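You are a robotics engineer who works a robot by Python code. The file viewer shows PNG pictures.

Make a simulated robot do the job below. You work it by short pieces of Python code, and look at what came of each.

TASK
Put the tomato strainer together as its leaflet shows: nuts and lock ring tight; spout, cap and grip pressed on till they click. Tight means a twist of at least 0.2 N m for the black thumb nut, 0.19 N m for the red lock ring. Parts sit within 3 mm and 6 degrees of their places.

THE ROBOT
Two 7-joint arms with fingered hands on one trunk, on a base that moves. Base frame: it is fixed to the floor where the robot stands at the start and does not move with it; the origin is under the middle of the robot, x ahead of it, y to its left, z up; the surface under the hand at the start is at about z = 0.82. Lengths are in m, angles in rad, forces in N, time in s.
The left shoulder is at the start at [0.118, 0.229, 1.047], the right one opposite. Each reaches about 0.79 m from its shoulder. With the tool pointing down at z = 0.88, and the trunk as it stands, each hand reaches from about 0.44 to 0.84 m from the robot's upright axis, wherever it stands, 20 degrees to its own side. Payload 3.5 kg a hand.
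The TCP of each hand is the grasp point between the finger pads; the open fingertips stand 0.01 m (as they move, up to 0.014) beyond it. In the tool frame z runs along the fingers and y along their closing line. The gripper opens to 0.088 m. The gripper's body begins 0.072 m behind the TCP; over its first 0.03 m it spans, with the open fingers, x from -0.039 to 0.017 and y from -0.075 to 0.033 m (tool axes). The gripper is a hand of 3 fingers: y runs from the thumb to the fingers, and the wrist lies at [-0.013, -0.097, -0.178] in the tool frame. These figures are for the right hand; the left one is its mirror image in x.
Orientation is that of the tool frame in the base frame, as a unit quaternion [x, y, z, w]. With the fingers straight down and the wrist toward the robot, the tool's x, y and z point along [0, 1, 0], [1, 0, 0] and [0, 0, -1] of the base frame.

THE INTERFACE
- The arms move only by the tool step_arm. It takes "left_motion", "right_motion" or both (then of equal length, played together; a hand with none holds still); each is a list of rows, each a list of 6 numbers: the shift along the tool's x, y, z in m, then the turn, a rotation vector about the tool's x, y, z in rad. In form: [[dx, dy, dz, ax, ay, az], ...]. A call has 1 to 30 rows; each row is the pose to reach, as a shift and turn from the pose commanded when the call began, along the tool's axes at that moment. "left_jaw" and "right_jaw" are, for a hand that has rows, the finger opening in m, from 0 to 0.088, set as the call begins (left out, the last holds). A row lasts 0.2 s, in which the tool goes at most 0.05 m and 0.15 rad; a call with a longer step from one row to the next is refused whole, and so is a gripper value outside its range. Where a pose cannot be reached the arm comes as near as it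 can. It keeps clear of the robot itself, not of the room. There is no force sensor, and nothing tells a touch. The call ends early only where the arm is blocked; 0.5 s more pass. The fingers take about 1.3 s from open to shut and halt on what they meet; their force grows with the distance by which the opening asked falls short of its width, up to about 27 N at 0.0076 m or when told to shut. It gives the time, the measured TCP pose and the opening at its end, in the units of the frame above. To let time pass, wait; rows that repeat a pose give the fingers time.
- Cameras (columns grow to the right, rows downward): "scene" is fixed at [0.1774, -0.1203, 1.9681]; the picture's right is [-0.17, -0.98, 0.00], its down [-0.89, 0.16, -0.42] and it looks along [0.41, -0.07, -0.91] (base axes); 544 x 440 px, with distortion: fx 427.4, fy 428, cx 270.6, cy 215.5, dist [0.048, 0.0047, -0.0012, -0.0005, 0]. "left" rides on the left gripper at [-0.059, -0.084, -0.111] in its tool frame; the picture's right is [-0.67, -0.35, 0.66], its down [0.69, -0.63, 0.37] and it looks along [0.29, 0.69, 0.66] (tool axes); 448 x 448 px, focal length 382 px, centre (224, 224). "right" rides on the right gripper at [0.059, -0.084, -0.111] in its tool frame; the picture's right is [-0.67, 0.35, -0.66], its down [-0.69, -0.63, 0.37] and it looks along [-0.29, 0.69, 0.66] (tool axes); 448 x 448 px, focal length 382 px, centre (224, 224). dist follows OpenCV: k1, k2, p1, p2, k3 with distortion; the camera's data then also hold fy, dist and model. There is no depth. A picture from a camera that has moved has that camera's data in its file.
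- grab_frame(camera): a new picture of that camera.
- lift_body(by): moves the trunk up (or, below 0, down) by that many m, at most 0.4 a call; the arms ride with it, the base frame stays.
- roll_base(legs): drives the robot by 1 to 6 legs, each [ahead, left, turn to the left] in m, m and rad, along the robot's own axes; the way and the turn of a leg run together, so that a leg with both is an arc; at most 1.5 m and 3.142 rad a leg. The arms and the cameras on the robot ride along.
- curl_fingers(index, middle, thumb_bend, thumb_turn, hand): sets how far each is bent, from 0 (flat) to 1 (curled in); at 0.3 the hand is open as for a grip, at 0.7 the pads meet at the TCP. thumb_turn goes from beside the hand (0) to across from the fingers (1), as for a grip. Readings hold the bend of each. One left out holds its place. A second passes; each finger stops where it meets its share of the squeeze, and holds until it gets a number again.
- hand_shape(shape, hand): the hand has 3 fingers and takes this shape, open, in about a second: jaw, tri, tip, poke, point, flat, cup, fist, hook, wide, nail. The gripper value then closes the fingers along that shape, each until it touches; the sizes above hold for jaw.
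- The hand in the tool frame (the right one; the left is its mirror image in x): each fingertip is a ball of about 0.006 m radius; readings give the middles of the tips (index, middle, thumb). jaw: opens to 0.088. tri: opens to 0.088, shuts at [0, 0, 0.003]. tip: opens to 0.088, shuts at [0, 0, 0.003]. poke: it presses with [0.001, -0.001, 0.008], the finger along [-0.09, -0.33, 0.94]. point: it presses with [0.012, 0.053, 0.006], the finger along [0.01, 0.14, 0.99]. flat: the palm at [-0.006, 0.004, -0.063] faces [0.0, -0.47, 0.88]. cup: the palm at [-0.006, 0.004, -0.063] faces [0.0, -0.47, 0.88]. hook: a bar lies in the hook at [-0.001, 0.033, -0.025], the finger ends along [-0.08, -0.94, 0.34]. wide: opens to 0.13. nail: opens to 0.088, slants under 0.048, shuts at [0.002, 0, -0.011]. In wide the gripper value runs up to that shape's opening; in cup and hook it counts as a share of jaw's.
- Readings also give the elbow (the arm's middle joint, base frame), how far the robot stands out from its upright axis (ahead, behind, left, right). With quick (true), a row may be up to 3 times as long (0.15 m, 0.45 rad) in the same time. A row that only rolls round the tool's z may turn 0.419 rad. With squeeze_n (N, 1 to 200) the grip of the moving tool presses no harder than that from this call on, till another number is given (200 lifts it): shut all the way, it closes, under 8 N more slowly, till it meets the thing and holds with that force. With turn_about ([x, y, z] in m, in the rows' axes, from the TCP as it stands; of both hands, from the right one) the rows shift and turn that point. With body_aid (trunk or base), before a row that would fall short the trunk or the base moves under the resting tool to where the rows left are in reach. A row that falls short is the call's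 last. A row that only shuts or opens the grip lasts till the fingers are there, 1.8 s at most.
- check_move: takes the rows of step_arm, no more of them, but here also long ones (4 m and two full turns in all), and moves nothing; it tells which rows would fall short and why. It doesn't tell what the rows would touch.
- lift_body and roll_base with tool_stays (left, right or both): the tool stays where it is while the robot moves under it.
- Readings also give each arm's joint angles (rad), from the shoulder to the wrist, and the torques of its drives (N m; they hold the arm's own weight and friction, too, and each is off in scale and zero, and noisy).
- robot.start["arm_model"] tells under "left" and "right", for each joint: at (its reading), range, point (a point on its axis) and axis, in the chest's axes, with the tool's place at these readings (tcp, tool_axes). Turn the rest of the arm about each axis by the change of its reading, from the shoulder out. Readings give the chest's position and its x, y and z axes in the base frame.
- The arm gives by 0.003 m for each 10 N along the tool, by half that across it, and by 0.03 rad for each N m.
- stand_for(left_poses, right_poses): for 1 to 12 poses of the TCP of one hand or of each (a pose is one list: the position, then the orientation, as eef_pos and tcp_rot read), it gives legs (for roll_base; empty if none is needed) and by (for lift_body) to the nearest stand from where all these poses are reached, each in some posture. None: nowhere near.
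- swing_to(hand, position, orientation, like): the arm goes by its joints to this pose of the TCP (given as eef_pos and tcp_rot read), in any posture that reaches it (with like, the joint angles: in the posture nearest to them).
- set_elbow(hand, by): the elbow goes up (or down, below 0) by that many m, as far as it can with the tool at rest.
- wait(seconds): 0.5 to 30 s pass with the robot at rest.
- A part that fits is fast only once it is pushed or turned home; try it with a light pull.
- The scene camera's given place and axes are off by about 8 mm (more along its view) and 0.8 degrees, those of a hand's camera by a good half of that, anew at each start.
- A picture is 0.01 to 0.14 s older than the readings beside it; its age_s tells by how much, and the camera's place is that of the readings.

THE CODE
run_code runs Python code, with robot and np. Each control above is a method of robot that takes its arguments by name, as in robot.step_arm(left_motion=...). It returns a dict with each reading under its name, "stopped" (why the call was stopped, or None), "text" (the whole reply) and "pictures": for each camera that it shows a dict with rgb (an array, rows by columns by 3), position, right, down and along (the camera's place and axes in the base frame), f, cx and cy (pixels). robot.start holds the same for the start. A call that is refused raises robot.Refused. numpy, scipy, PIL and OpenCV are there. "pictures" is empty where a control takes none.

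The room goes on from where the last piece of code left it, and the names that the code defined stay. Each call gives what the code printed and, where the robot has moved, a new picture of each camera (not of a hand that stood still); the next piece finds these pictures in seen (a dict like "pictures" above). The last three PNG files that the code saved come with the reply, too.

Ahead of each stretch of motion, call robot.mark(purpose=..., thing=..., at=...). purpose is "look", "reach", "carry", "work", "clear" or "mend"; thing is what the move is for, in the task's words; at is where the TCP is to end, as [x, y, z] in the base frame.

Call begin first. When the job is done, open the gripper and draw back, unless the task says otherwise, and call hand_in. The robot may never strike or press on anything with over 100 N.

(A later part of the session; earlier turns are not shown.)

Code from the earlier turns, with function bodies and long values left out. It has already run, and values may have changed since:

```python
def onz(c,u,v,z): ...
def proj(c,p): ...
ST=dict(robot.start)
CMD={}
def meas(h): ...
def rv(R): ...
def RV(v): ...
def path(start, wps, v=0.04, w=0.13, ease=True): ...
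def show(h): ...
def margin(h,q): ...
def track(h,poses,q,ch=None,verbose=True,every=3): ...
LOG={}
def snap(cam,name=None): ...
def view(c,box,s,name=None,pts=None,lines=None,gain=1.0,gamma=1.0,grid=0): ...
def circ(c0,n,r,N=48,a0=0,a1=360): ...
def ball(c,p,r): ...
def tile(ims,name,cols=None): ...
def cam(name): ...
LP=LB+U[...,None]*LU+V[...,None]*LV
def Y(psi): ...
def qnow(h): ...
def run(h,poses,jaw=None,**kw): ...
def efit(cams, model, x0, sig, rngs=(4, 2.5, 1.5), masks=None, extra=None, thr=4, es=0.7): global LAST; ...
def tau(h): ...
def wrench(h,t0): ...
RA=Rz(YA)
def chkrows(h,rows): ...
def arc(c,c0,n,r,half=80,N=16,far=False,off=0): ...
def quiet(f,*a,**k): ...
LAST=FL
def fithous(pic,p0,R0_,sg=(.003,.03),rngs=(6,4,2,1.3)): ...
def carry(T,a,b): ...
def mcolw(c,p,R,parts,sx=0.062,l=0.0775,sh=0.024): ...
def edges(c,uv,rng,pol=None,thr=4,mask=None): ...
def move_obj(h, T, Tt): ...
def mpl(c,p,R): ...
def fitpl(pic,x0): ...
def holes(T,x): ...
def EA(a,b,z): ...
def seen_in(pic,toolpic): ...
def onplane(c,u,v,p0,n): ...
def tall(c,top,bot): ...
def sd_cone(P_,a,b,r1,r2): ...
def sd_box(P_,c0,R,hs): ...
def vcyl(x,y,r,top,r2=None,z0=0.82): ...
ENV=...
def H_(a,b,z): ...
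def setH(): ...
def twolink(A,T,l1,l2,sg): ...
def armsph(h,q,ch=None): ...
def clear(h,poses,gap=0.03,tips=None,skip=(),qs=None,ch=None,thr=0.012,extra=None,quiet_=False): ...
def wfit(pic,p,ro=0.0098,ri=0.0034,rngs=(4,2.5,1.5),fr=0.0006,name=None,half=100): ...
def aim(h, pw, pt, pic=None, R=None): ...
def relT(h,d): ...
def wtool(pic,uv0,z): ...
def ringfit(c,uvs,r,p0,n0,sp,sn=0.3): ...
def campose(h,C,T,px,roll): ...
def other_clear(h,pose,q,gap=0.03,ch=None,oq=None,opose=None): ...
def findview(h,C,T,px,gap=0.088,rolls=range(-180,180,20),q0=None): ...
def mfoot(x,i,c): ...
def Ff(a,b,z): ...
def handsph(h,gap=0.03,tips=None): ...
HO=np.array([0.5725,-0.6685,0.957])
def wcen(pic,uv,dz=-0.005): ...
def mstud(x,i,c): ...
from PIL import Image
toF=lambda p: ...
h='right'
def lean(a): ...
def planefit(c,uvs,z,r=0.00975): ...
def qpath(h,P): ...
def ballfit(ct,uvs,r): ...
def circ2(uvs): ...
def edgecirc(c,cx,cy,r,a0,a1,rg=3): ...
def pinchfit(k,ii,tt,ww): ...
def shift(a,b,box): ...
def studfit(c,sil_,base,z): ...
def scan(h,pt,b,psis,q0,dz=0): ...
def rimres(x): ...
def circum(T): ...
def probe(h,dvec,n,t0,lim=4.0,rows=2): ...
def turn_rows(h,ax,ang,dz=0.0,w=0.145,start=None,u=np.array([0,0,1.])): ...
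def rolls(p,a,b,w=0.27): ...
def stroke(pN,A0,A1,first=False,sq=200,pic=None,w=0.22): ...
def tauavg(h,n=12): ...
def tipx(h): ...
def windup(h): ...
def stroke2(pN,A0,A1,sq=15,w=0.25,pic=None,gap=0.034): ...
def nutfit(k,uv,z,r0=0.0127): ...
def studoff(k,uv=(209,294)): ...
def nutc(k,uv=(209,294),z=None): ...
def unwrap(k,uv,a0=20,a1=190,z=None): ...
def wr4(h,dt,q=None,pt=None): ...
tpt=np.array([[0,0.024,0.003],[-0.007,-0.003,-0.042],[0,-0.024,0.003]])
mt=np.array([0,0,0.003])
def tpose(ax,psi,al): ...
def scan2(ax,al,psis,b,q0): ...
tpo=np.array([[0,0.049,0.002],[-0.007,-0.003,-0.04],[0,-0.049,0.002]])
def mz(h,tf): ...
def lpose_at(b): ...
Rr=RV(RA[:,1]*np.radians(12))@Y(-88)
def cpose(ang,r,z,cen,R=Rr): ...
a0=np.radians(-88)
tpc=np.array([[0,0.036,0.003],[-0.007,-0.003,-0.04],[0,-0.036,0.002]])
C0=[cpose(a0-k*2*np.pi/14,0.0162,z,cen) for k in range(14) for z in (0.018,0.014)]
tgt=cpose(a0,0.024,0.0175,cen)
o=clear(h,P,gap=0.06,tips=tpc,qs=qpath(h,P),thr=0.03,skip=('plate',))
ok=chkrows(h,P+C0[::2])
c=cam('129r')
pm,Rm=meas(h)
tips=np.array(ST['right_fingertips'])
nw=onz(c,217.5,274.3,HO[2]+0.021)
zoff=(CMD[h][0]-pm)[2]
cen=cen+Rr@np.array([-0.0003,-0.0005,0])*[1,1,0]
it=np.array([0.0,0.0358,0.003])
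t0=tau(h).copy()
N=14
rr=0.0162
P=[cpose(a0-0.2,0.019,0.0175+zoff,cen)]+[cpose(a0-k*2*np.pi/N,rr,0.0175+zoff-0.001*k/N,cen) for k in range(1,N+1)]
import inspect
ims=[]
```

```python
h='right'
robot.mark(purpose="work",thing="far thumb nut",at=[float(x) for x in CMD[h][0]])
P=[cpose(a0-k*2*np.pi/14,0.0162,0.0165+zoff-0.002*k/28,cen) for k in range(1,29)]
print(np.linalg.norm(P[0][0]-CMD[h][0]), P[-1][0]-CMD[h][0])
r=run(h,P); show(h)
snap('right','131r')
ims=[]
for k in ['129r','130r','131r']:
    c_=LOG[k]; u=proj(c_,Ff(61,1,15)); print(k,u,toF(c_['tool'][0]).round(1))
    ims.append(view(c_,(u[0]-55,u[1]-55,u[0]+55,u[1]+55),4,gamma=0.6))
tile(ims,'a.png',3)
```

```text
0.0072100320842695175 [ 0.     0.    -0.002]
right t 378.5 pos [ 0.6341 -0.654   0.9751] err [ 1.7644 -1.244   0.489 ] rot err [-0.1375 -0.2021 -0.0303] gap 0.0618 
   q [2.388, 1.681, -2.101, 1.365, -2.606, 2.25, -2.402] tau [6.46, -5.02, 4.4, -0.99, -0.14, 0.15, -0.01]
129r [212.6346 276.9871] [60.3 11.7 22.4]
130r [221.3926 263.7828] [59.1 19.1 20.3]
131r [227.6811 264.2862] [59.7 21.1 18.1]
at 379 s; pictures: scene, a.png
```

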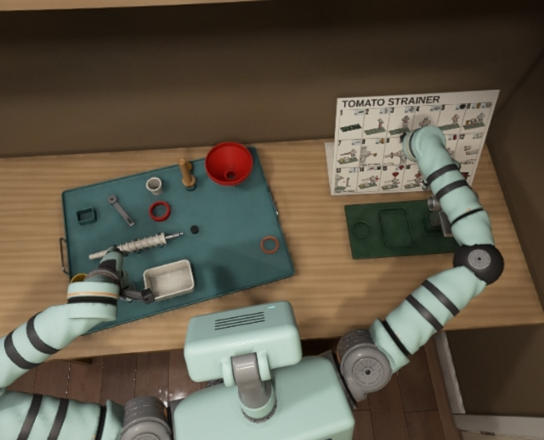

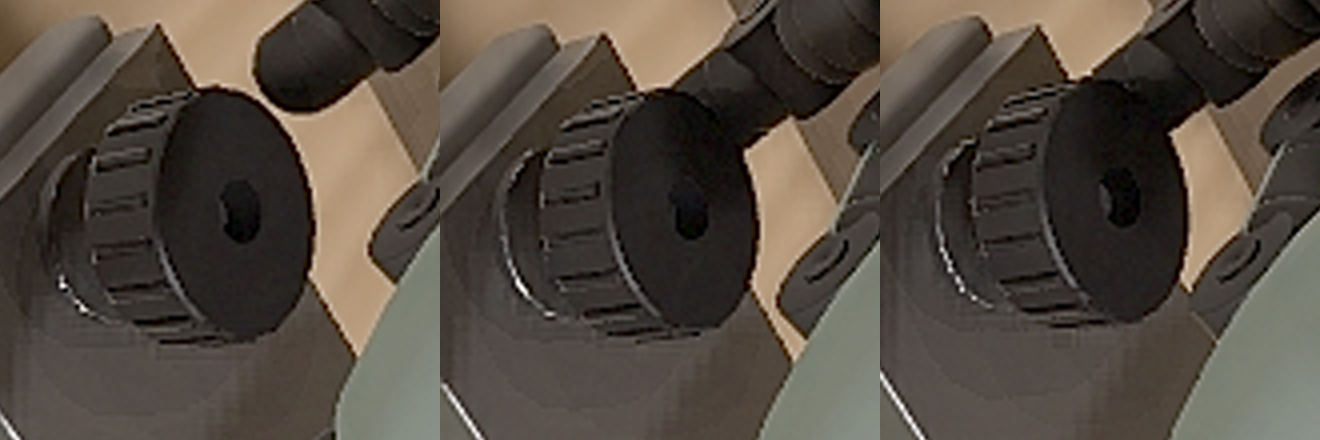

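```python
ims=[]
for k in ['129r','130r','131r']:
    c_=LOG[k]; u=proj(c_,Ff(61,1,12))
    ims.append(view(c_,(u[0]-45,u[1]-40,u[0]+35,u[1]+40),6,gamma=0.55,grid=10))
tile(ims,'a.png',3)
```

```text
at 379 s; pictures: a.png
```

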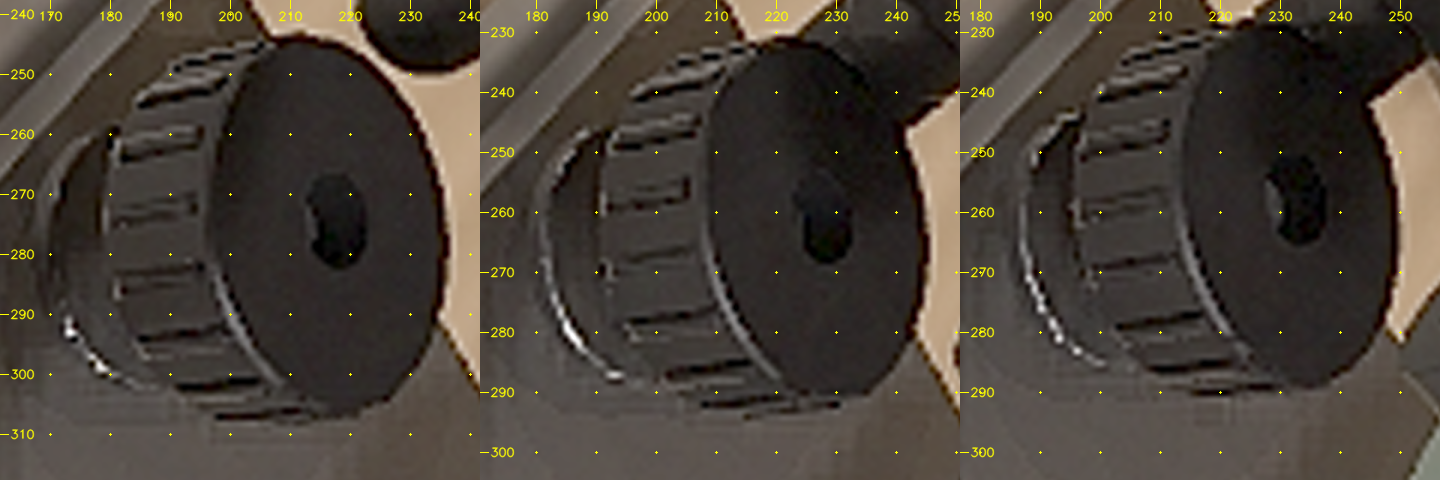

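```python
for k,uv,z in [('129r',(217.8,274),0.021),('130r',(227.8,261),0.021),('131r',(233,258),0.0203)]:
    c_=LOG[k]; pn=nutc(k,uv,HO[2]+z); p,R=c_['tool']; tp=p+R@c_['tips'][0] if np.abs(c_['tips'][0]).max()<0.2 else c_['tips'][0]
    print(k,'nut',toF(pn).round(1),'tip',toF(tp).round(1),'dist',(np.linalg.norm((tp-pn)[:2])*1000).round(1),c_['tips'][0].round(4))
print(toF(CMD[h][0]+CMD[h][1]@it))
print(ST['text'][:1500])
```

```text
129r nut [61.3  0.2 21. ] tip [ 65.2 -23.5  18.5] dist 24.0 [0.0005 0.0357 0.003 ]
130r nut [61.4  0.2 21. ] tip [ 63.5 -17.1  16.3] dist 17.4 [-0.0001  0.0366  0.0031]
131r nut [61.7  0.3 20.3] tip [ 64.3 -18.2  13.7] dist 18.7 [-0.0002  0.0397  0.0034]
[ 62.167  -13.265   13.6085]
taken
at 379 s; pictures: none, as the robot has not moved
```

```python
pm,Rm=meas(h); off=pm-CMD[h][0]; print(off*1000)
pn=nutc('131r',(233,258),HO[2]+0.0203)
cen=pn-off; cen[2]=HO[2]
robot.mark(purpose="work",thing="far thumb nut",at=[float(x) for x in CMD[h][0]])
def tipinfo(k,z):
    c_=LOG[k]; u=proj(c_,np.r_[pn[:2],HO[2]+z]); p_=nutc(k,u,HO[2]+z); p,R=c_['tool']; tp=p+R@c_['tips'][0]
    print(k,'nut',toF(p_).round(1),'tip',toF(tp).round(1),'dist %.1f'%(np.linalg.norm((tp-p_)[:2])*1000),c_['tips'][0].round(4),c_['tips'][2].round(4),tau(h)[4:])
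ims=[]
for s in range(4):
    P=[cpose(a0-(s*4+k)*2*np.pi/16,0.0158,0.0165+zoff-0.001*(s*4+k)/16,cen) for k in range(1,5)]
    r=run(h,P); k='132r%d'%s; snap('right',k); tipinfo(k,0.020)
    c_=LOG[k]; u=proj(c_,Ff(61,1,12)); ims.append(view(c_,(u[0]-45,u[1]-45,u[0]+45,u[1]+45),5,gamma=0.55,grid=10))
tile(ims,'a.png',2)
```

```text
[ 1.7644 -1.244   0.489 ]
132r0 nut [60.1 -4.7 20. ] tip [45.5 -4.8 16.7] dist 14.6 [-0.0005  0.0364  0.0025] [-0.0011 -0.0363  0.003 ] [ 0.11 -0.25  0.03]
132r1 nut [56.3 -7.8 20. ] tip [58.4 16.8 14.8] dist 24.6 [-0.0001  0.0353  0.0041] [-0.0001 -0.0364  0.0024] [-1.08 -0.65  0.13]
132r2 nut [61.1 -2.2 20. ] tip [78.2  0.1 17.5] dist 17.3 [-0.0004  0.036   0.0026] [-0.0001 -0.0364  0.0024] [-0.3   0.11  0.06]
132r3 nut [61.6 -1.9 20. ] tip [ 63.5 -18.8  14.2] dist 17.0 [-0.001   0.037   0.0044] [-0.0006 -0.0357  0.003 ] [-0.17  0.15 -0.04]
at 385 s; pictures: scene, a.png
```

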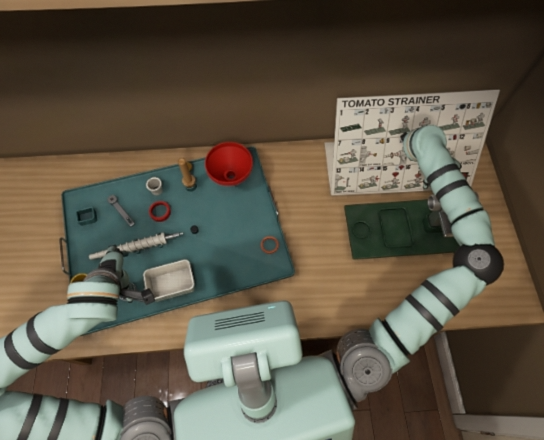

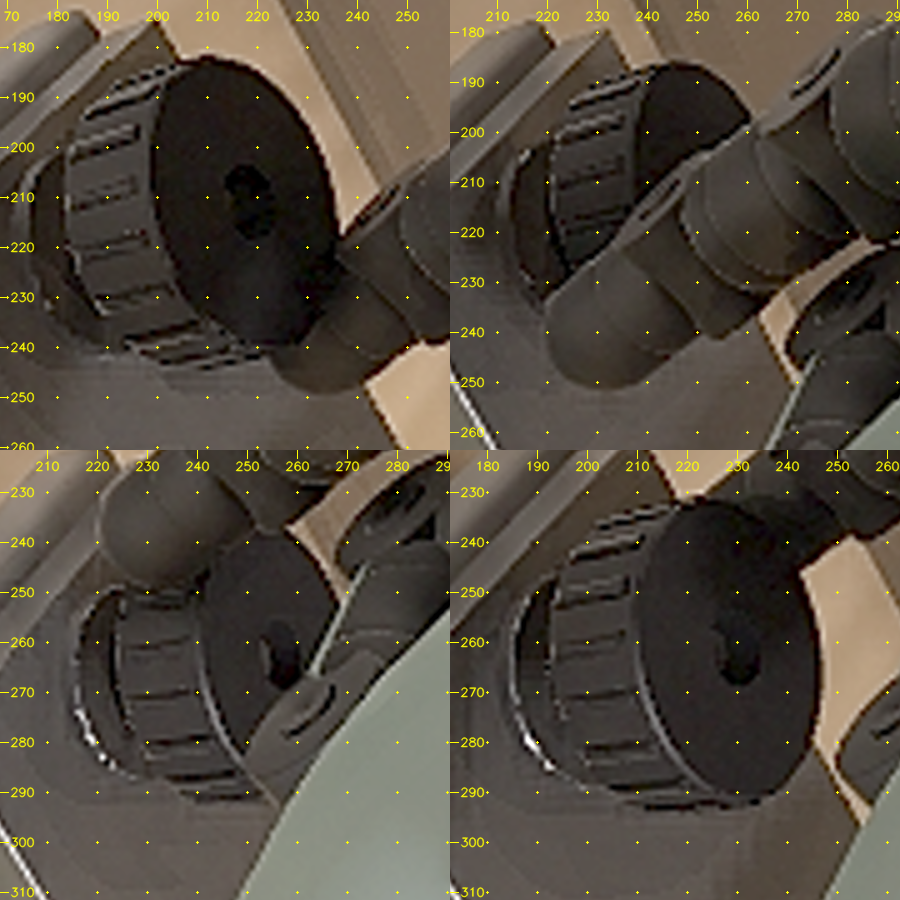

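```python
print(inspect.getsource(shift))
sc=snap('scene','132s')
print([k for k in LOG if k.endswith('s')][-8:])
for box in [(338,195,375,265),(375,200,420,260)]:
    print(shift(LOG['122s'],sc,box))
def nuth(k,z0):
    c_=LOG[k]; p_=nutc(k,proj(c_,np.r_[pn[:2],HO[2]+z0]),HO[2]+z0)
    def m(x,i,c):
        t=np.r_[x[:2],HO[2]+x[2]]; return [arc(c,t,[0,0,1],0.01282,70,20,far=True),arc(c,t,[0,0,1],0.0124,60,16),arc(c,t,[0,0,1],0.00335,175,20),(arc(c,np.r_[x[:2],HO[2]+0.0016],[0,0,1],0.0088,55,20),None)]
    x=quiet(efit,[c_],m,np.r_[p_[:2],z0],[.003,.003,.003],rngs=(3,2,1.5),thr=2)
    u=proj(c_,Ff(61,1,12)); print(k,toF(np.r_[x[:2],HO[2]+x[2]]).round(2))
    return view(c_,(u[0]-45,u[1]-40,u[0]+35,u[1]+40),5,gamma=0.55,lines=LAST[0][1])
tile([nuth(k,z) for k,z in [('129r',.021),('130r',.021),('131r',.0203),('132r3',.02),('132r2',.02),('132r0',.02)]],'a.png',3)
```

```text
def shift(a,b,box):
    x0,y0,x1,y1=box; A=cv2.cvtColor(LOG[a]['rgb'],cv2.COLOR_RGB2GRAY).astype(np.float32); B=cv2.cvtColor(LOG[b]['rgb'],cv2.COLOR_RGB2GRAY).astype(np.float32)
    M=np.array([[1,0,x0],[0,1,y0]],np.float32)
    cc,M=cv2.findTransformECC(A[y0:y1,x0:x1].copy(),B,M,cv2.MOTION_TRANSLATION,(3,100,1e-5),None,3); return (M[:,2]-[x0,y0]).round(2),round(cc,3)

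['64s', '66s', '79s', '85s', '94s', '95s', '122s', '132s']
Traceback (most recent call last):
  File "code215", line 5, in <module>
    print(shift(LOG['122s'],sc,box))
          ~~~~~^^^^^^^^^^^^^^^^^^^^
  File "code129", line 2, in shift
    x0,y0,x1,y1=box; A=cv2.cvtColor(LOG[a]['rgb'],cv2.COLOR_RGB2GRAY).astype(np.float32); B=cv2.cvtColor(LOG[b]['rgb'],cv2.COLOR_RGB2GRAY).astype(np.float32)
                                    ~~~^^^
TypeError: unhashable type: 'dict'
at 385 s; pictures: none, as the robot has not moved
```

```python
for box in [(338,195,375,265),(375,200,420,260)]:
    print(shift('122s','132s',box), shift('95s','132s',box))
def nuth(k,z0):
    c_=LOG[k]; p_=nutc(k,proj(c_,np.r_[pn[:2],HO[2]+z0]),HO[2]+z0)
    def m(x,i,c):
        t=np.r_[x[:2],HO[2]+x[2]]; return [arc(c,t,[0,0,1],0.01282,70,20,far=True),arc(c,t,[0,0,1],0.0124,60,16),arc(c,t,[0,0,1],0.00335,175,20),(arc(c,np.r_[x[:2],HO[2]+0.0016],[0,0,1],0.0088,55,20),None)]
    x=quiet(efit,[c_],m,np.r_[p_[:2],z0],[.003,.003,.003],rngs=(3,2,1.5),thr=2)
    u=proj(c_,Ff(61,1,12)); print(k,toF(np.r_[x[:2],HO[2]+x[2]]).round(2))
    return view(c_,(u[0]-45,u[1]-40,u[0]+35,u[1]+40),5,gamma=0.55,lines=LAST[0][1])
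tile([nuth(k,z) for k,z in [('129r',.021),('130r',.021),('131r',.0203),('132r3',.02),('132r2',.02),('132r0',.02)]],'a.png',3)
```

```text
(array([ 0.01, -0.34]), 0.972) (array([10.05, -2.5 ]), 0.697)
(array([0.14, 0.41]), 0.951) (array([ 0.27, -0.05]), 0.921)
129r [61.09 -1.21 20.82]
130r [62.69  2.05 20.27]
131r [62.88  1.53 19.94]
132r3 [61.35 -3.62 18.11]
132r2 [60.32 -4.27 19.32]
132r0 [58.77 -5.48 19.21]
at 385 s; pictures: a.png
```

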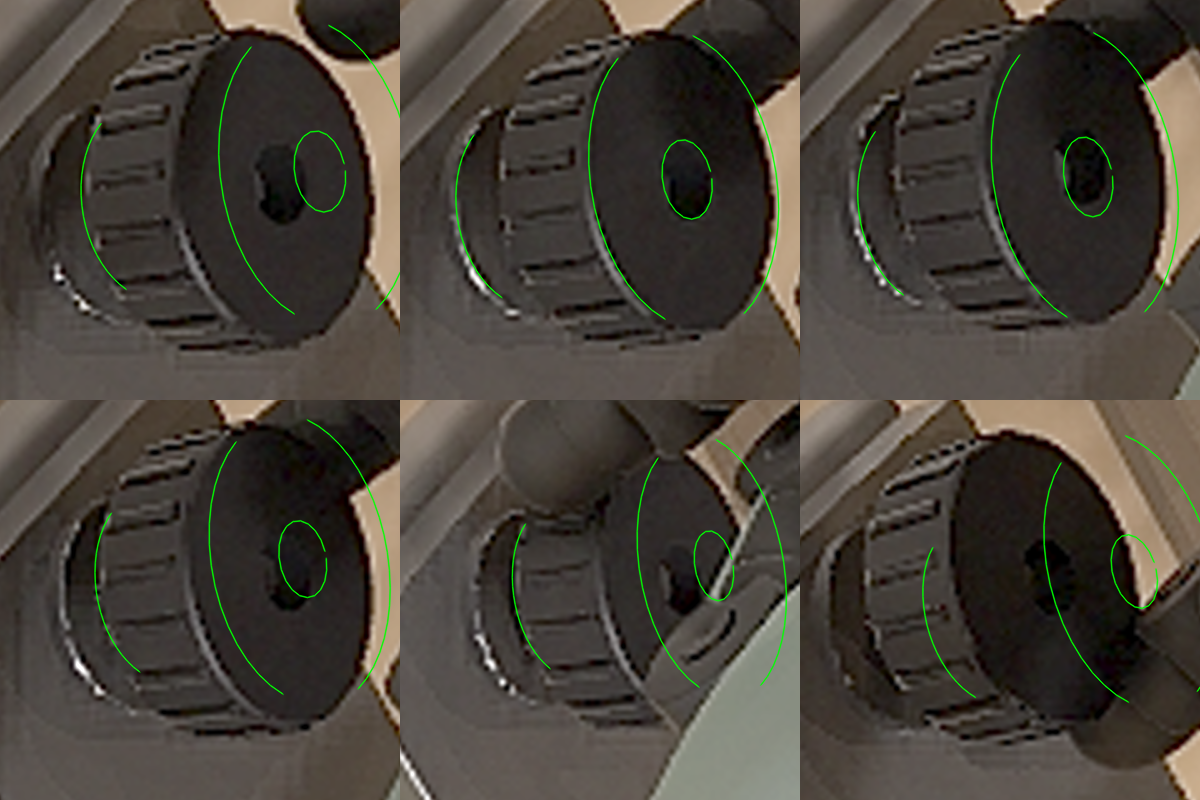

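```python
print(toF(pn))
HU={'129r':(217.8,274),'130r':(227.8,261),'131r':(233,258),'132r3':(230.3,262),'132r2':(257,262),'132r0':(218,211)}
for k,uv in HU.items():
    print(k,toF(onz(LOG[k],*uv,HO[2]+0.0203)).round(1),toF(onz(cam(k),*uv,HO[2]+0.0203)).round(1),proj(LOG[k],pn).round(1),proj(cam(k),pn).round(1))
```

```text
[61.7228  0.2785 20.3   ]
129r [63.2  2.8 20.3] [60.8 -0.9 20.3] [222.3 273. ] [215.5 274. ]
130r [62.6  2.4 20.3] [60.7 -0.6 20.3] [230.9 259.7] [225.8 260.3]
131r [64.2  2.  20.3] [61.4 -0.  20.3] [237.4 260.2] [232.4 257.8]
132r3 [62.9  1.6 20.3] [61.1 -1.7 20.3] [232.9 262.3] [227.6 263.7]
132r2 [63.5  2.2 20.3] [61.3 -2.3 20.3] [260.2 262.7] [254.6 264.7]
132r0 [65.2  6.9 20.3] [62.3  1.  20.3] [228.7 210.1] [219.4 211.2]
at 385 s; pictures: none, as the robot has not moved
```

```python
def nuth(k,uv,z0):
    c_=cam(k); p_=nutc(k,uv,HO[2]+z0)
    def m(x,i,c):
        t=np.r_[x[:2],HO[2]+x[2]]; return [arc(c,t,[0,0,1],0.01282,50,20,far=True,off=20),arc(c,t,[0,0,1],0.0124,60,16),arc(c,t,[0,0,1],0.00335,175,20),(arc(c,np.r_[x[:2],HO[2]+0.0016],[0,0,1],0.0088,55,20),None)]
    x=quiet(efit,[c_],m,np.r_[p_[:2],z0],[.003,.003,.003],rngs=(3,2,1.5),thr=2)
    u=proj(c_,Ff(61,0,12)); print(k,toF(np.r_[x[:2],HO[2]+x[2]]).round(2))
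    return view(c_,(u[0]-40,u[1]-40,u[0]+40,u[1]+40),5,gamma=0.55,lines=LAST[0][1])
tile([nuth(k,HU[k],z) for k,z in [('129r',.021),('130r',.021),('131r',.0203),('132r0',.02),('132r2',.02),('132r3',.0195)]],'a.png',3)
```

```text
129r [61.36  0.2  21.04]
130r [61.02 -0.32 20.5 ]
131r [61.49 -0.03 20.01]
132r0 [62.1   0.85 20.21]
132r2 [60.92 -2.43 19.88]
132r3 [61.3  -2.24 19.69]
at 385 s; pictures: a.png
```

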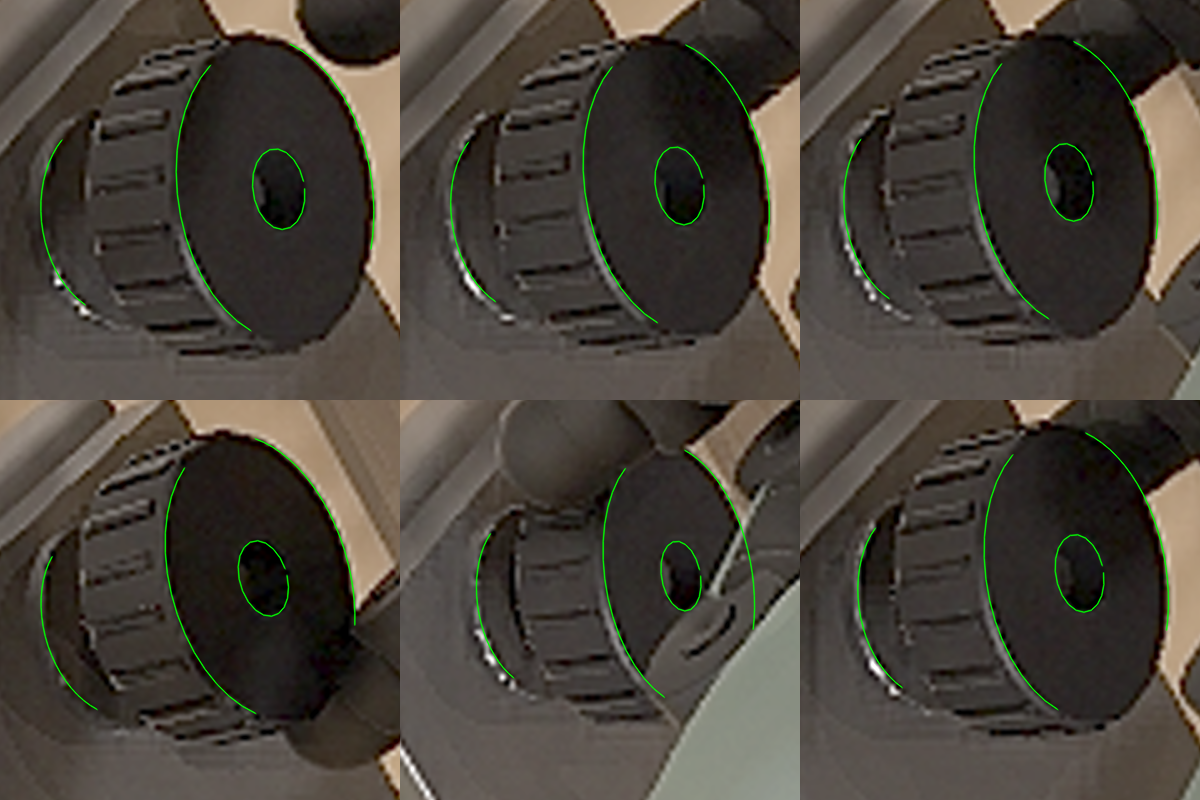

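```python
cen=cen+RA@np.array([-0.0005,0.0003,0])
robot.mark(purpose="work",thing="far thumb nut",at=[float(x) for x in CMD[h][0]])
N=11
P=[cpose(a0-k*2*np.pi/N,0.0160,0.0157+zoff-0.0013*k/(3*N),cen) for k in range(1,3*N+1)]
r=run(h,P); show(h); snap('right','133r')
c_=cam('133r'); u=proj(c_,Ff(61.3,-1,18.7))
tile([nuth('133r',u,0.0187),view(c_,(u[0]-45,u[1]-40,u[0]+35,u[1]+40),5,gamma=0.55,grid=10)],'a.png'); print(c_['tips'].round(4))
```

```text
right t 392.6 pos [ 0.6327 -0.6559  0.9742] err [ 1.0019 -2.2617 -0.311 ] rot err [-0.1381 -0.0764 -0.0268] gap 0.063 
   q [2.396, 1.679, -2.114, 1.361, -2.597, 2.241, -2.398] tau [6.23, -5.62, 4.17, -0.81, -0.19, -0.04, -0.02]
133r [60.81 -0.49 18.37]
[[-0.0002  0.0379  0.0026]
 [-0.0073 -0.0031 -0.0404]
 [-0.0002 -0.0371  0.0026]]
at 393 s; pictures: scene, a.png
```

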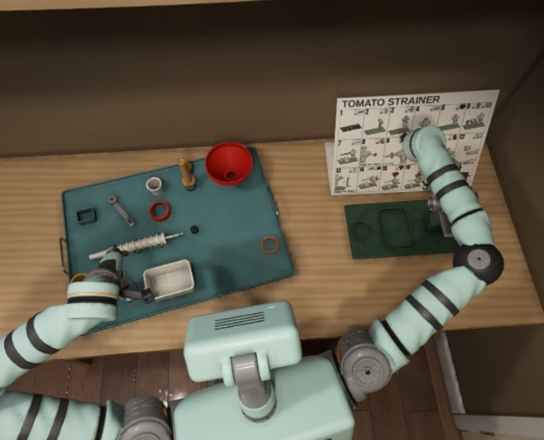

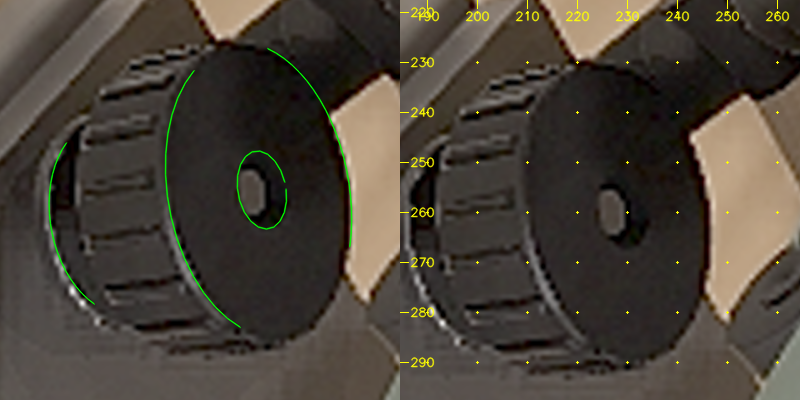

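```python
robot.mark(purpose="work",thing="far thumb nut",at=[float(x) for x in CMD[h][0]])
P=[cpose(a0-k*2*np.pi/N,0.0160,0.0144+zoff-0.0008*k/(3*N),cen) for k in range(1,3*N+1)]
r=run(h,P); show(h); snap('right','134r')
c_=cam('134r'); u=proj(c_,Ff(61.3,-1,17.4))
tile([nuth('134r',u,0.0174),view(c_,(u[0]-45,u[1]-40,u[0]+35,u[1]+40),5,gamma=0.55,grid=10)],'a.png'); print(c_['tips'].round(4))
```

```text
right t 400.3 pos [ 0.6336 -0.655   0.9729] err [ 1.9019 -1.3617 -0.811 ] rot err [-0.1381 -0.0764 -0.0268] gap 0.0621 
   q [2.365, 1.686, -2.073, 1.368, -2.616, 2.255, -2.405] tau [6.38, -5.2, 4.47, -1.0, -0.24, -0.07, -0.02]
134r [62.29  0.67 17.33]
[[-0.0004  0.0378  0.0027]
 [-0.0073 -0.0031 -0.0404]
 [ 0.0001 -0.0364  0.0028]]
at 400 s; pictures: scene, a.png
```

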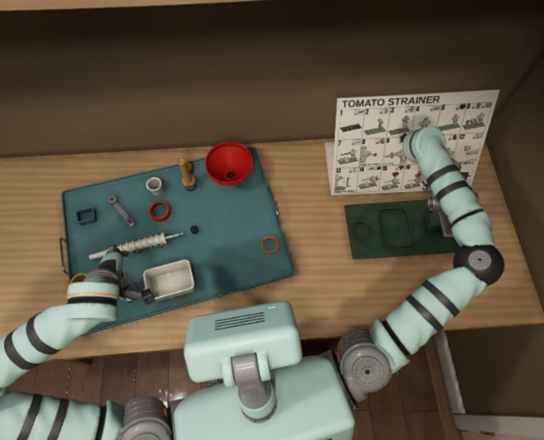

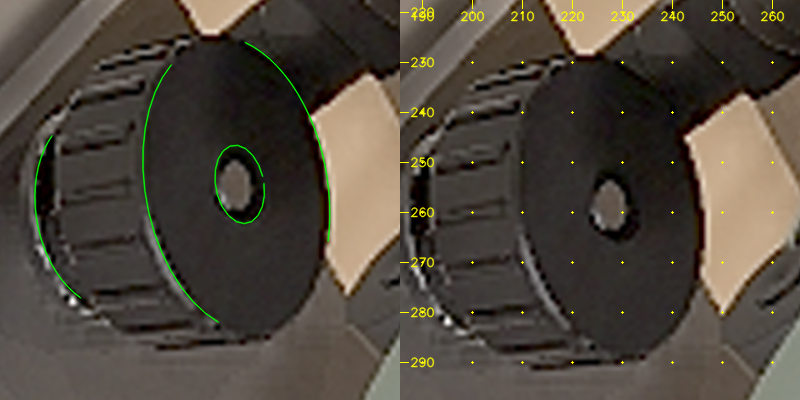

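```python
ims=[]
for k in ['119r','120rc','121r']:
    c_=cam(k); u=proj(c_,Ff(-62,0,17.3)); ims.append(view(c_,(u[0]-40,u[1]-40,u[0]+40,u[1]+40),5,gamma=0.55))
c_=cam('134r'); u=proj(c_,Ff(62.3,0.7,17.3)); ims.append(view(c_,(u[0]-40,u[1]-40,u[0]+40,u[1]+40),5,gamma=0.55))
tile(ims,'a.png',4)
print(ENV.keys()); print(ENV['nutN'])
```

```text
dict_keys(['table', 'tray', 'backwall', 'rightwall', 'leftcab', 'leaflet', 'rimfar', 'rimleft', 'rimright', 'rimnear', 'handleR', 'handleL', 'holder', 'pusher', 'pushcollar', 'hopper', 'hoprim', 'hopstem', 'spout', 'ring', 'cap', 'bushing', 'screen', 'cup', 'grip', 'tub', 'auger', 'shaft', 'crank', 'crankhub', 'crankpin', 'base', 'socket', 'post', 'plate', 'barrel', 'collar', 'inlet', 'neck', 'nutN'])
('c', (np.float64(0.5108685070302162), np.float64(-0.6617502537591782), np.float64(0.959)), (np.float64(0.5108685070302162), np.float64(-0.6617502537591782), np.float64(0.9744999999999999)), 0.0135, 0.0135)
at 400 s; pictures: a.png
```

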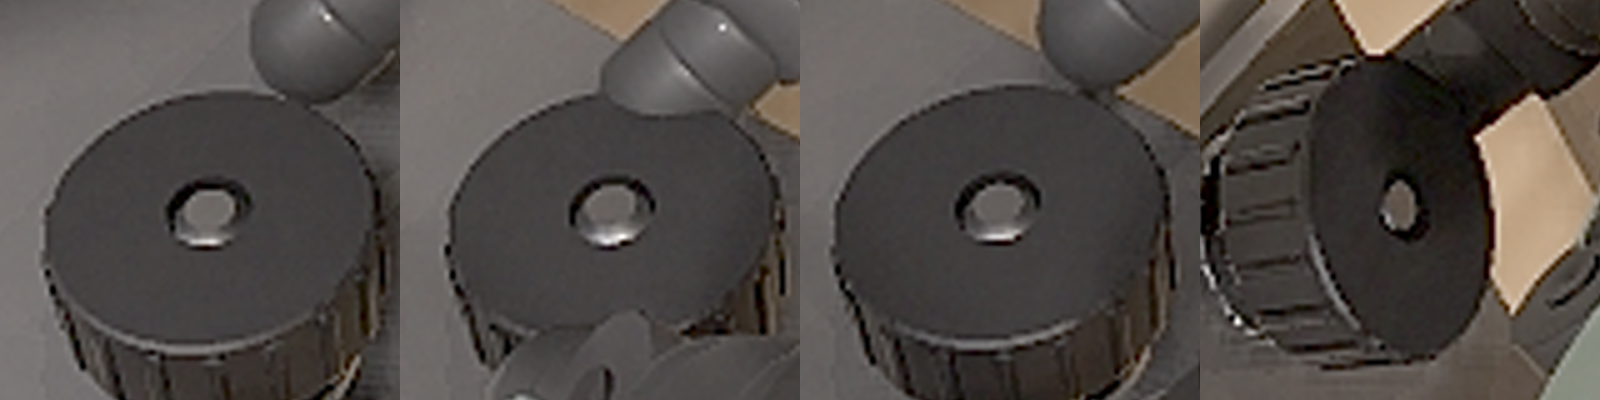

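```python
axw=Ff(61.5,0,13.2)
for al in (-35,-45):
  for psi in (-35,-50,-65,-80,-95):
    ps=tpose(axw,psi,al); P=path(CMD[h],[ps],0.02,0.1); qs,es=track(h,P,qnow(h),verbose=False)
    o=clear(h,[ps],0.036,tips=tpt,qs=qs[-1:],quiet_=True)
    print(al,psi,'err %.4f'%es.max(),qs[-1].round(2),'mg %.2f'%margin(h,qs[-1]).min(),[(float(a[0]),a[1],a[3]) for a in o[:4]])
print(tpt,tpo,tpc)
```

```text
-35 -35 err 0.0002 [ 2.56  1.84 -2.26  1.67 -2.72  1.86 -2.98] mg 0.02 [(6.7, 'plate', 'thumbtip'), (8.3, 'collar', 'thumbtip'), (12.4, 'barrel', 'thumbtip'), (18.8, 'inlet', 'thumbtip')]
-35 -50 err 0.0000 [ 2.4   1.71 -2.16  1.52 -2.72  2.04 -2.91] mg 0.10 [(6.7, 'plate', 'thumbtip'), (15.4, 'collar', 'thumbtip'), (19.4, 'barrel', 'thumbtip'), (25.0, 'inlet', 'thumbtip')]
-35 -65 err 0.0000 [ 2.44  1.54 -2.34  1.31 -2.58  2.11 -2.8 ] mg 0.20 [(6.7, 'plate', 'thumbtip'), (21.6, 'collar', 'thumbtip'), (25.0, 'barrel', 'thumbtip'), (30.5, 'neck', 'thumbtip')]
-35 -80 err 0.0000 [ 2.36  1.39 -2.41  1.06 -2.44  2.2  -2.77] mg 0.16 [(6.7, 'plate', 'thumbtip'), (26.8, 'collar', 'thumbtip'), (30.4, 'barrel', 'thumbtip'), (36.1, 'inlet', 'thumbtip')]
-35 -95 err 0.0001 [ 2.21  1.24 -2.47  0.72 -2.33  2.35 -2.87] mg 0.10 [(6.7, 'plate', 'thumbtip'), (21.7, 'leaflet', 'cam'), (32.5, 'collar', 'thumbtip'), (36.3, 'barrel', 'thumbtip')]
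-45 -35 err 0.0001 [ 2.64  1.73 -2.45  1.66 -2.77  1.9  -2.98] mg 0.02 [(6.7, 'plate', 'thumbtip'), (10.0, 'collar', 'thumbtip'), (14.1, 'barrel', 'thumbtip'), (20.2, 'inlet', 'thumbtip')]
-45 -50 err 0.0000 [ 2.49  1.57 -2.4   1.47 -2.68  2.04 -2.92] mg 0.08 [(6.7, 'plate', 'thumbtip'), (17.0, 'collar', 'thumbtip'), (20.5, 'barrel', 'thumbtip'), (25.7, 'neck', 'thumbtip')]
-45 -65 err 0.0000 [ 2.42  1.4  -2.48  1.22 -2.5   2.11 -2.88] mg 0.09 [(6.7, 'plate', 'thumbtip'), (22.2, 'collar', 'thumbtip'), (25.0, 'barrel', 'thumbtip'), (30.5, 'neck', 'thumbtip')]
-45 -80 err 0.0000 [ 2.28  1.25 -2.51  0.9  -2.37  2.24 -2.95] mg 0.05 [(6.7, 'plate', 'thumbtip'), (26.8, 'collar', 'thumbtip'), (29.3, 'leaflet', 'cam'), (30.4, 'barrel', 'thumbtip')]
-45 -95 err 0.0172 [ 2.17  1.18 -2.55  0.69 -2.32  2.39 -2.98] mg 0.02 [(2.9, 'leaflet', 'cam'), (6.7, 'plate', 'thumbtip'), (32.5, 'collar', 'thumbtip'), (36.3, 'barrel', 'thumbtip')]
[[ 0.     0.024  0.003]
 [-0.007 -0.003 -0.042]
 [ 0.    -0.024  0.003]] [[ 0.     0.049  0.002]
 [-0.007 -0.003 -0.04 ]
 [ 0.    -0.049  0.002]] [[ 0.     0.036  0.003]
 [-0.007 -0.003 -0.04 ]
 [ 0.    -0.036  0.002]]
at 400 s; pictures: none, as the robot has not moved
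```

```python
robot.mark(purpose="work",thing="far thumb nut",at=[float(x) for x in CMD[h][0]])
P=[cpose(a0-k*2*np.pi/N,0.0160,0.0136+zoff,cen) for k in range(1,2*N+1)]
r=run(h,P)
off=np.array([1.5,-1.6,-0.3])/1000-RA@np.array([0,0,0])
axc=Ff(61.4,-0.3,13.2)-np.array([1.5,-0.6,-0.2])/1000
robot.mark(purpose="reach",thing="far thumb nut",at=[float(x) for x in axc])
P=path(CMD[h],[(axc-Rr@mt,Rr)],0.012,0.1); r=run(h,P)
P=path(CMD[h],[tpose(axc,-70,-25),tpose(axc,-42,-40)],0.02,0.14); r=run(h,P,0.038); show(h)
snap('right','135r'); c_=cam('135r'); u=proj(c_,Ff(61.4,0,17.3)); pn=nutc('135r',u); p,R=meas(h)
print('nut',toF(pn).round(1),'pinch',toF(p+R@mt).round(1),'in tool',((R.T@(pn-[0,0,0.0043]-p))*1000).round(1))
tile([view(c_,(u[0]-70,u[1]-70,u[0]+70,u[1]+70),4,gamma=0.6,lines=LAST[0][1])],'a.png'); T0=tau(h)
```

```text
right t 408.0 pos [ 0.6358 -0.6744  0.9735] err [ 2.5073 -0.9504  0.8019] rot err [-0.2244 -0.0158  0.0582] gap 0.0371 
   q [2.419, 1.742, -2.182, 1.593, -2.777, 1.984, -2.983] tau [6.29, -4.42, 4.67, -1.06, -0.59, -0.14, 0.06]
nut [62.   1.5 17.3] pinch [62.4 -0.5 14.2] in tool [ 1.9 -1.5  3. ]
at 408 s; pictures: scene, right, a.png
```

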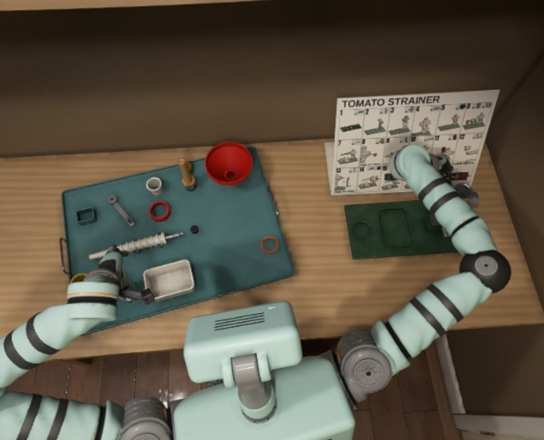

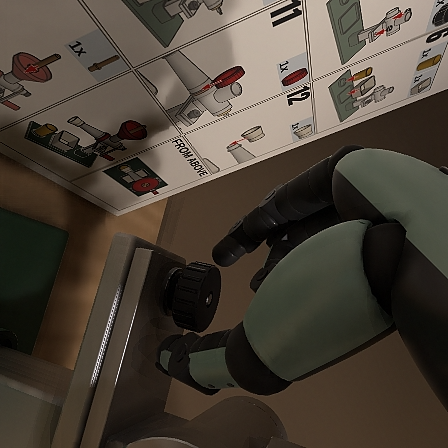

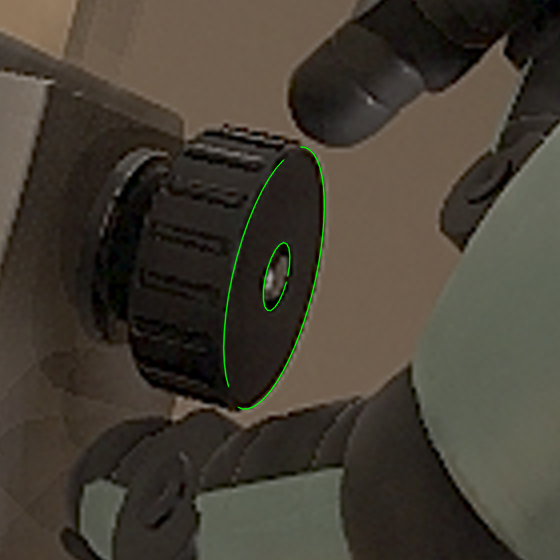

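```python
axc=axc+RA@np.array([-0.0002,0.0017,-0.0004])
robot.mark(purpose="work",thing="far thumb nut",at=[float(x) for x in axc])
r=run(h,[tpose(axc,-42,-40)]*2,0.0,squeeze_n=200); print(ST['right_finger_gap'],np.array(ST['right_fingertips']).round(4))
snap('right','136ra'); T1=tau(h)
r=run(h,[tpose(axc,-42-k*5,-40) for k in range(1,8)]); show(h); print(np.array(ST['right_fingertips']).round(4))
snap('right','136rb'); T2=tau(h)
print(wr4(h,T2-T0))
ims=[]
for k in ['135r','136ra','136rb']:
    c_=cam(k); u=proj(c_,Ff(61.4,0,13)); ims.append(view(c_,(u[0]-55,u[1]-55,u[0]+55,u[1]+55),4,gamma=0.5))
tile(ims,'a.png')
```

```text
0.0155 [[ 0.0001  0.0173  0.0039]
 [-0.0082 -0.0031 -0.0393]
 [-0.0004 -0.0175  0.0031]]
right t 410.6 pos [ 0.6361 -0.6756  0.972 ] err [ 2.2324 -2.8628 -0.2981] rot err [ 0.2585 -0.0733  0.1062] gap 0.0137 
   q [2.262, 1.415, -2.251, 1.065, -2.627, 2.306, -2.93] tau [8.4, -1.89, 3.07, -1.43, -0.37, -0.01, 0.1]
[[ 0.0008  0.0147  0.0042]
 [-0.0069 -0.0008 -0.0492]
 [-0.0001 -0.0151  0.0015]]
(array([2.11, 1.01, 1.36, 0.08]), array([0.7 , 0.52, 0.81, 0.07]), array([-6.1, -2.8,  2.8,  0.9, -2.3,  1.4, -0.5]))
at 411 s; pictures: scene, right, a.png
```

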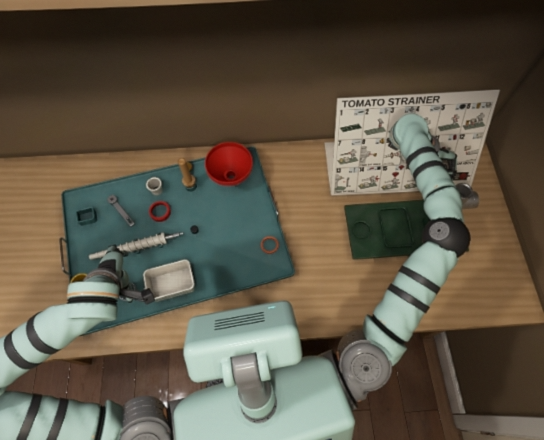

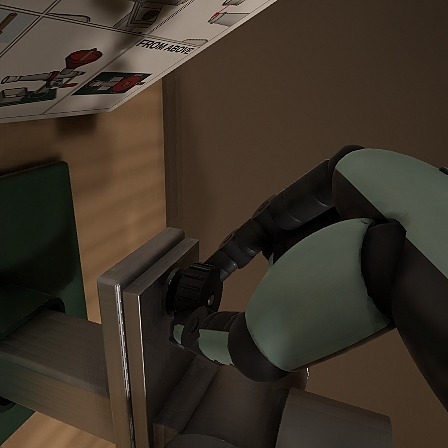

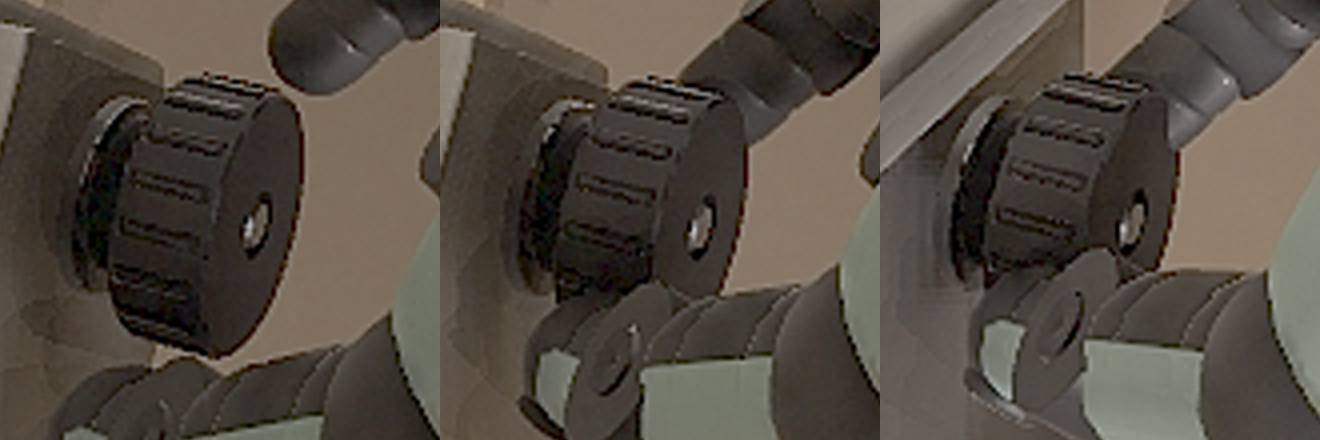

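```python
r=run(h,[CMD[h]]*2,0.038); T3=tau(h); snap('right','136rc'); print(T2,T3,wr4(h,T2-T3))
ims=[]
for k in ['135r','136ra','136rb','136rc']:
    c_=cam(k); u=proj(c_,Ff(61.4,0,17.3)); ims.append(unwrap(k,u,20,190))
tile(ims,'a.png',1)
c_=cam('136rc'); u=proj(c_,Ff(61.4,0,13)); view(c_,(u[0]-55,u[1]-55,u[0]+55,u[1]+55),5,'b.png',gamma=0.5);
```

```text
[ 8.4  -1.89  3.07 -1.43 -0.37 -0.01  0.1 ] [ 8.55 -1.64  2.89 -1.81 -0.52 -0.2   0.04] (array([-0.15, -0.82,  0.29,  0.08]), array([0.7 , 0.52, 0.81, 0.07]), array([ 0.3,  0.1, -0.2, -0.8,  0.4, -0.2, -0.1]))
at 412 s; pictures: scene, right, a.png, b.png
```

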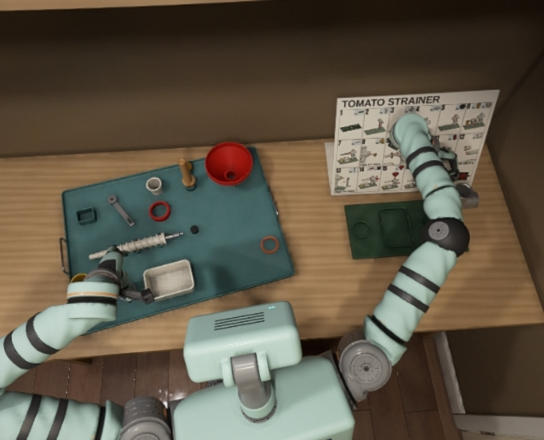

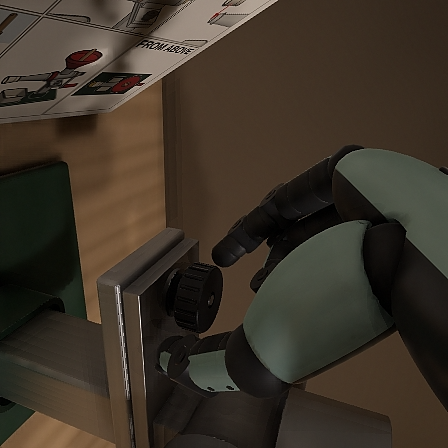

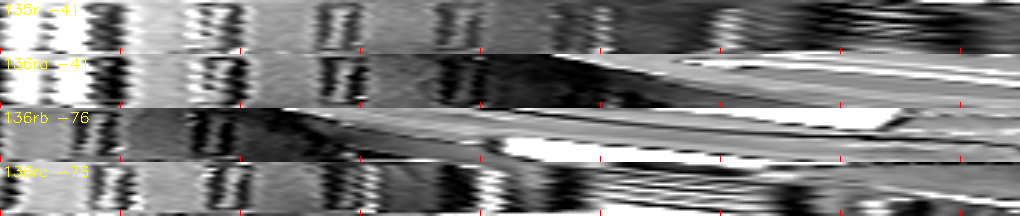

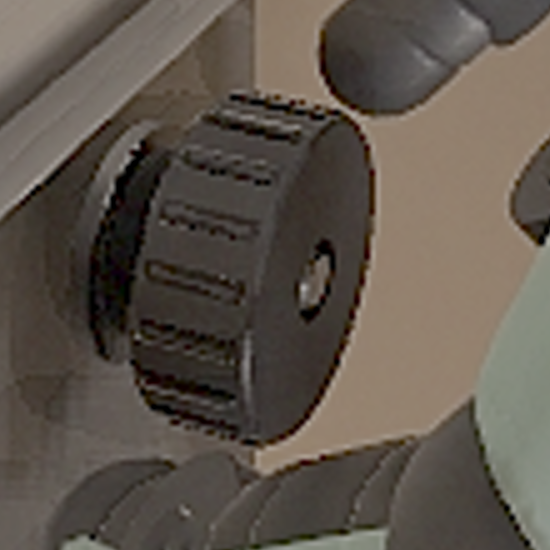

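```python
def lstroke(k,A0=-40,A1=-82,al=-40,cur=None,pic=True):
    cur=cur if cur is not None else LP[0]
    n=int(np.ceil(abs(A0-cur)/8.3))
    if n: r=run(h,[tpose(axc,cur+(A0-cur)*i/n,al) for i in range(1,n+1)],0.038)
    r=run(h,[tpose(axc,A0,al)],0.0); snap('right',k+'a')
    n=int(np.ceil(abs(A1-A0)/6)); r=run(h,[tpose(axc,A0+(A1-A0)*i/n,al) for i in range(1,n+1)]); LP[0]=A1
    snap('right',k+'b'); Tb=tau(h); p,R=meas(h)
    print('t',ST['t'],'gap',ST['right_finger_gap'],np.array(ST['right_fingertips'])[[0,2]].round(4).tolist(),'rot err',np.degrees(rv(R@CMD[h][1].T)).round(2),Tb)
    return Tb
LP=[-77]
robot.mark(purpose="work",thing="far thumb nut",at=[float(x) for x in axc])
Tb=lstroke('137r')
r=run(h,[CMD[h]],0.038); Tc=tau(h); snap('right','137rc'); print(Tc,wr4(h,Tb-Tc))
ims=[]
for k in ['137ra','137rb','137rc']:
    c_=cam(k); u=proj(c_,Ff(61.4,0,13)); ims.append(view(c_,(u[0]-55,u[1]-55,u[0]+55,u[1]+55),4,gamma=0.5))
tile(ims,'a.png')
tile([unwrap(k,proj(cam(k),Ff(61.4,0,17.3)),20,190) for k in ['136rc','137ra','137rb','137rc']],'b.png',1)
```

```text
t 417.1 gap 0.0156 [[0.0014, 0.0148, 0.0033], [-0.001, -0.015, 0.0021]] rot err [ 0.02 -0.15  0.41] [ 9.87 -1.04  3.41 -2.09 -0.49  0.01  0.  ]
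[ 8.84 -0.84  2.62 -2.06 -0.53 -0.24  0.06] (array([ 0.75, -2.29, -2.85,  0.02]), array([0.73, 0.52, 0.83, 0.07]), array([ 0.1, -1. , -1. ,  0. , -0. ,  0. ,  0. ]))
at 419 s; pictures: scene, right, a.png, b.png
```

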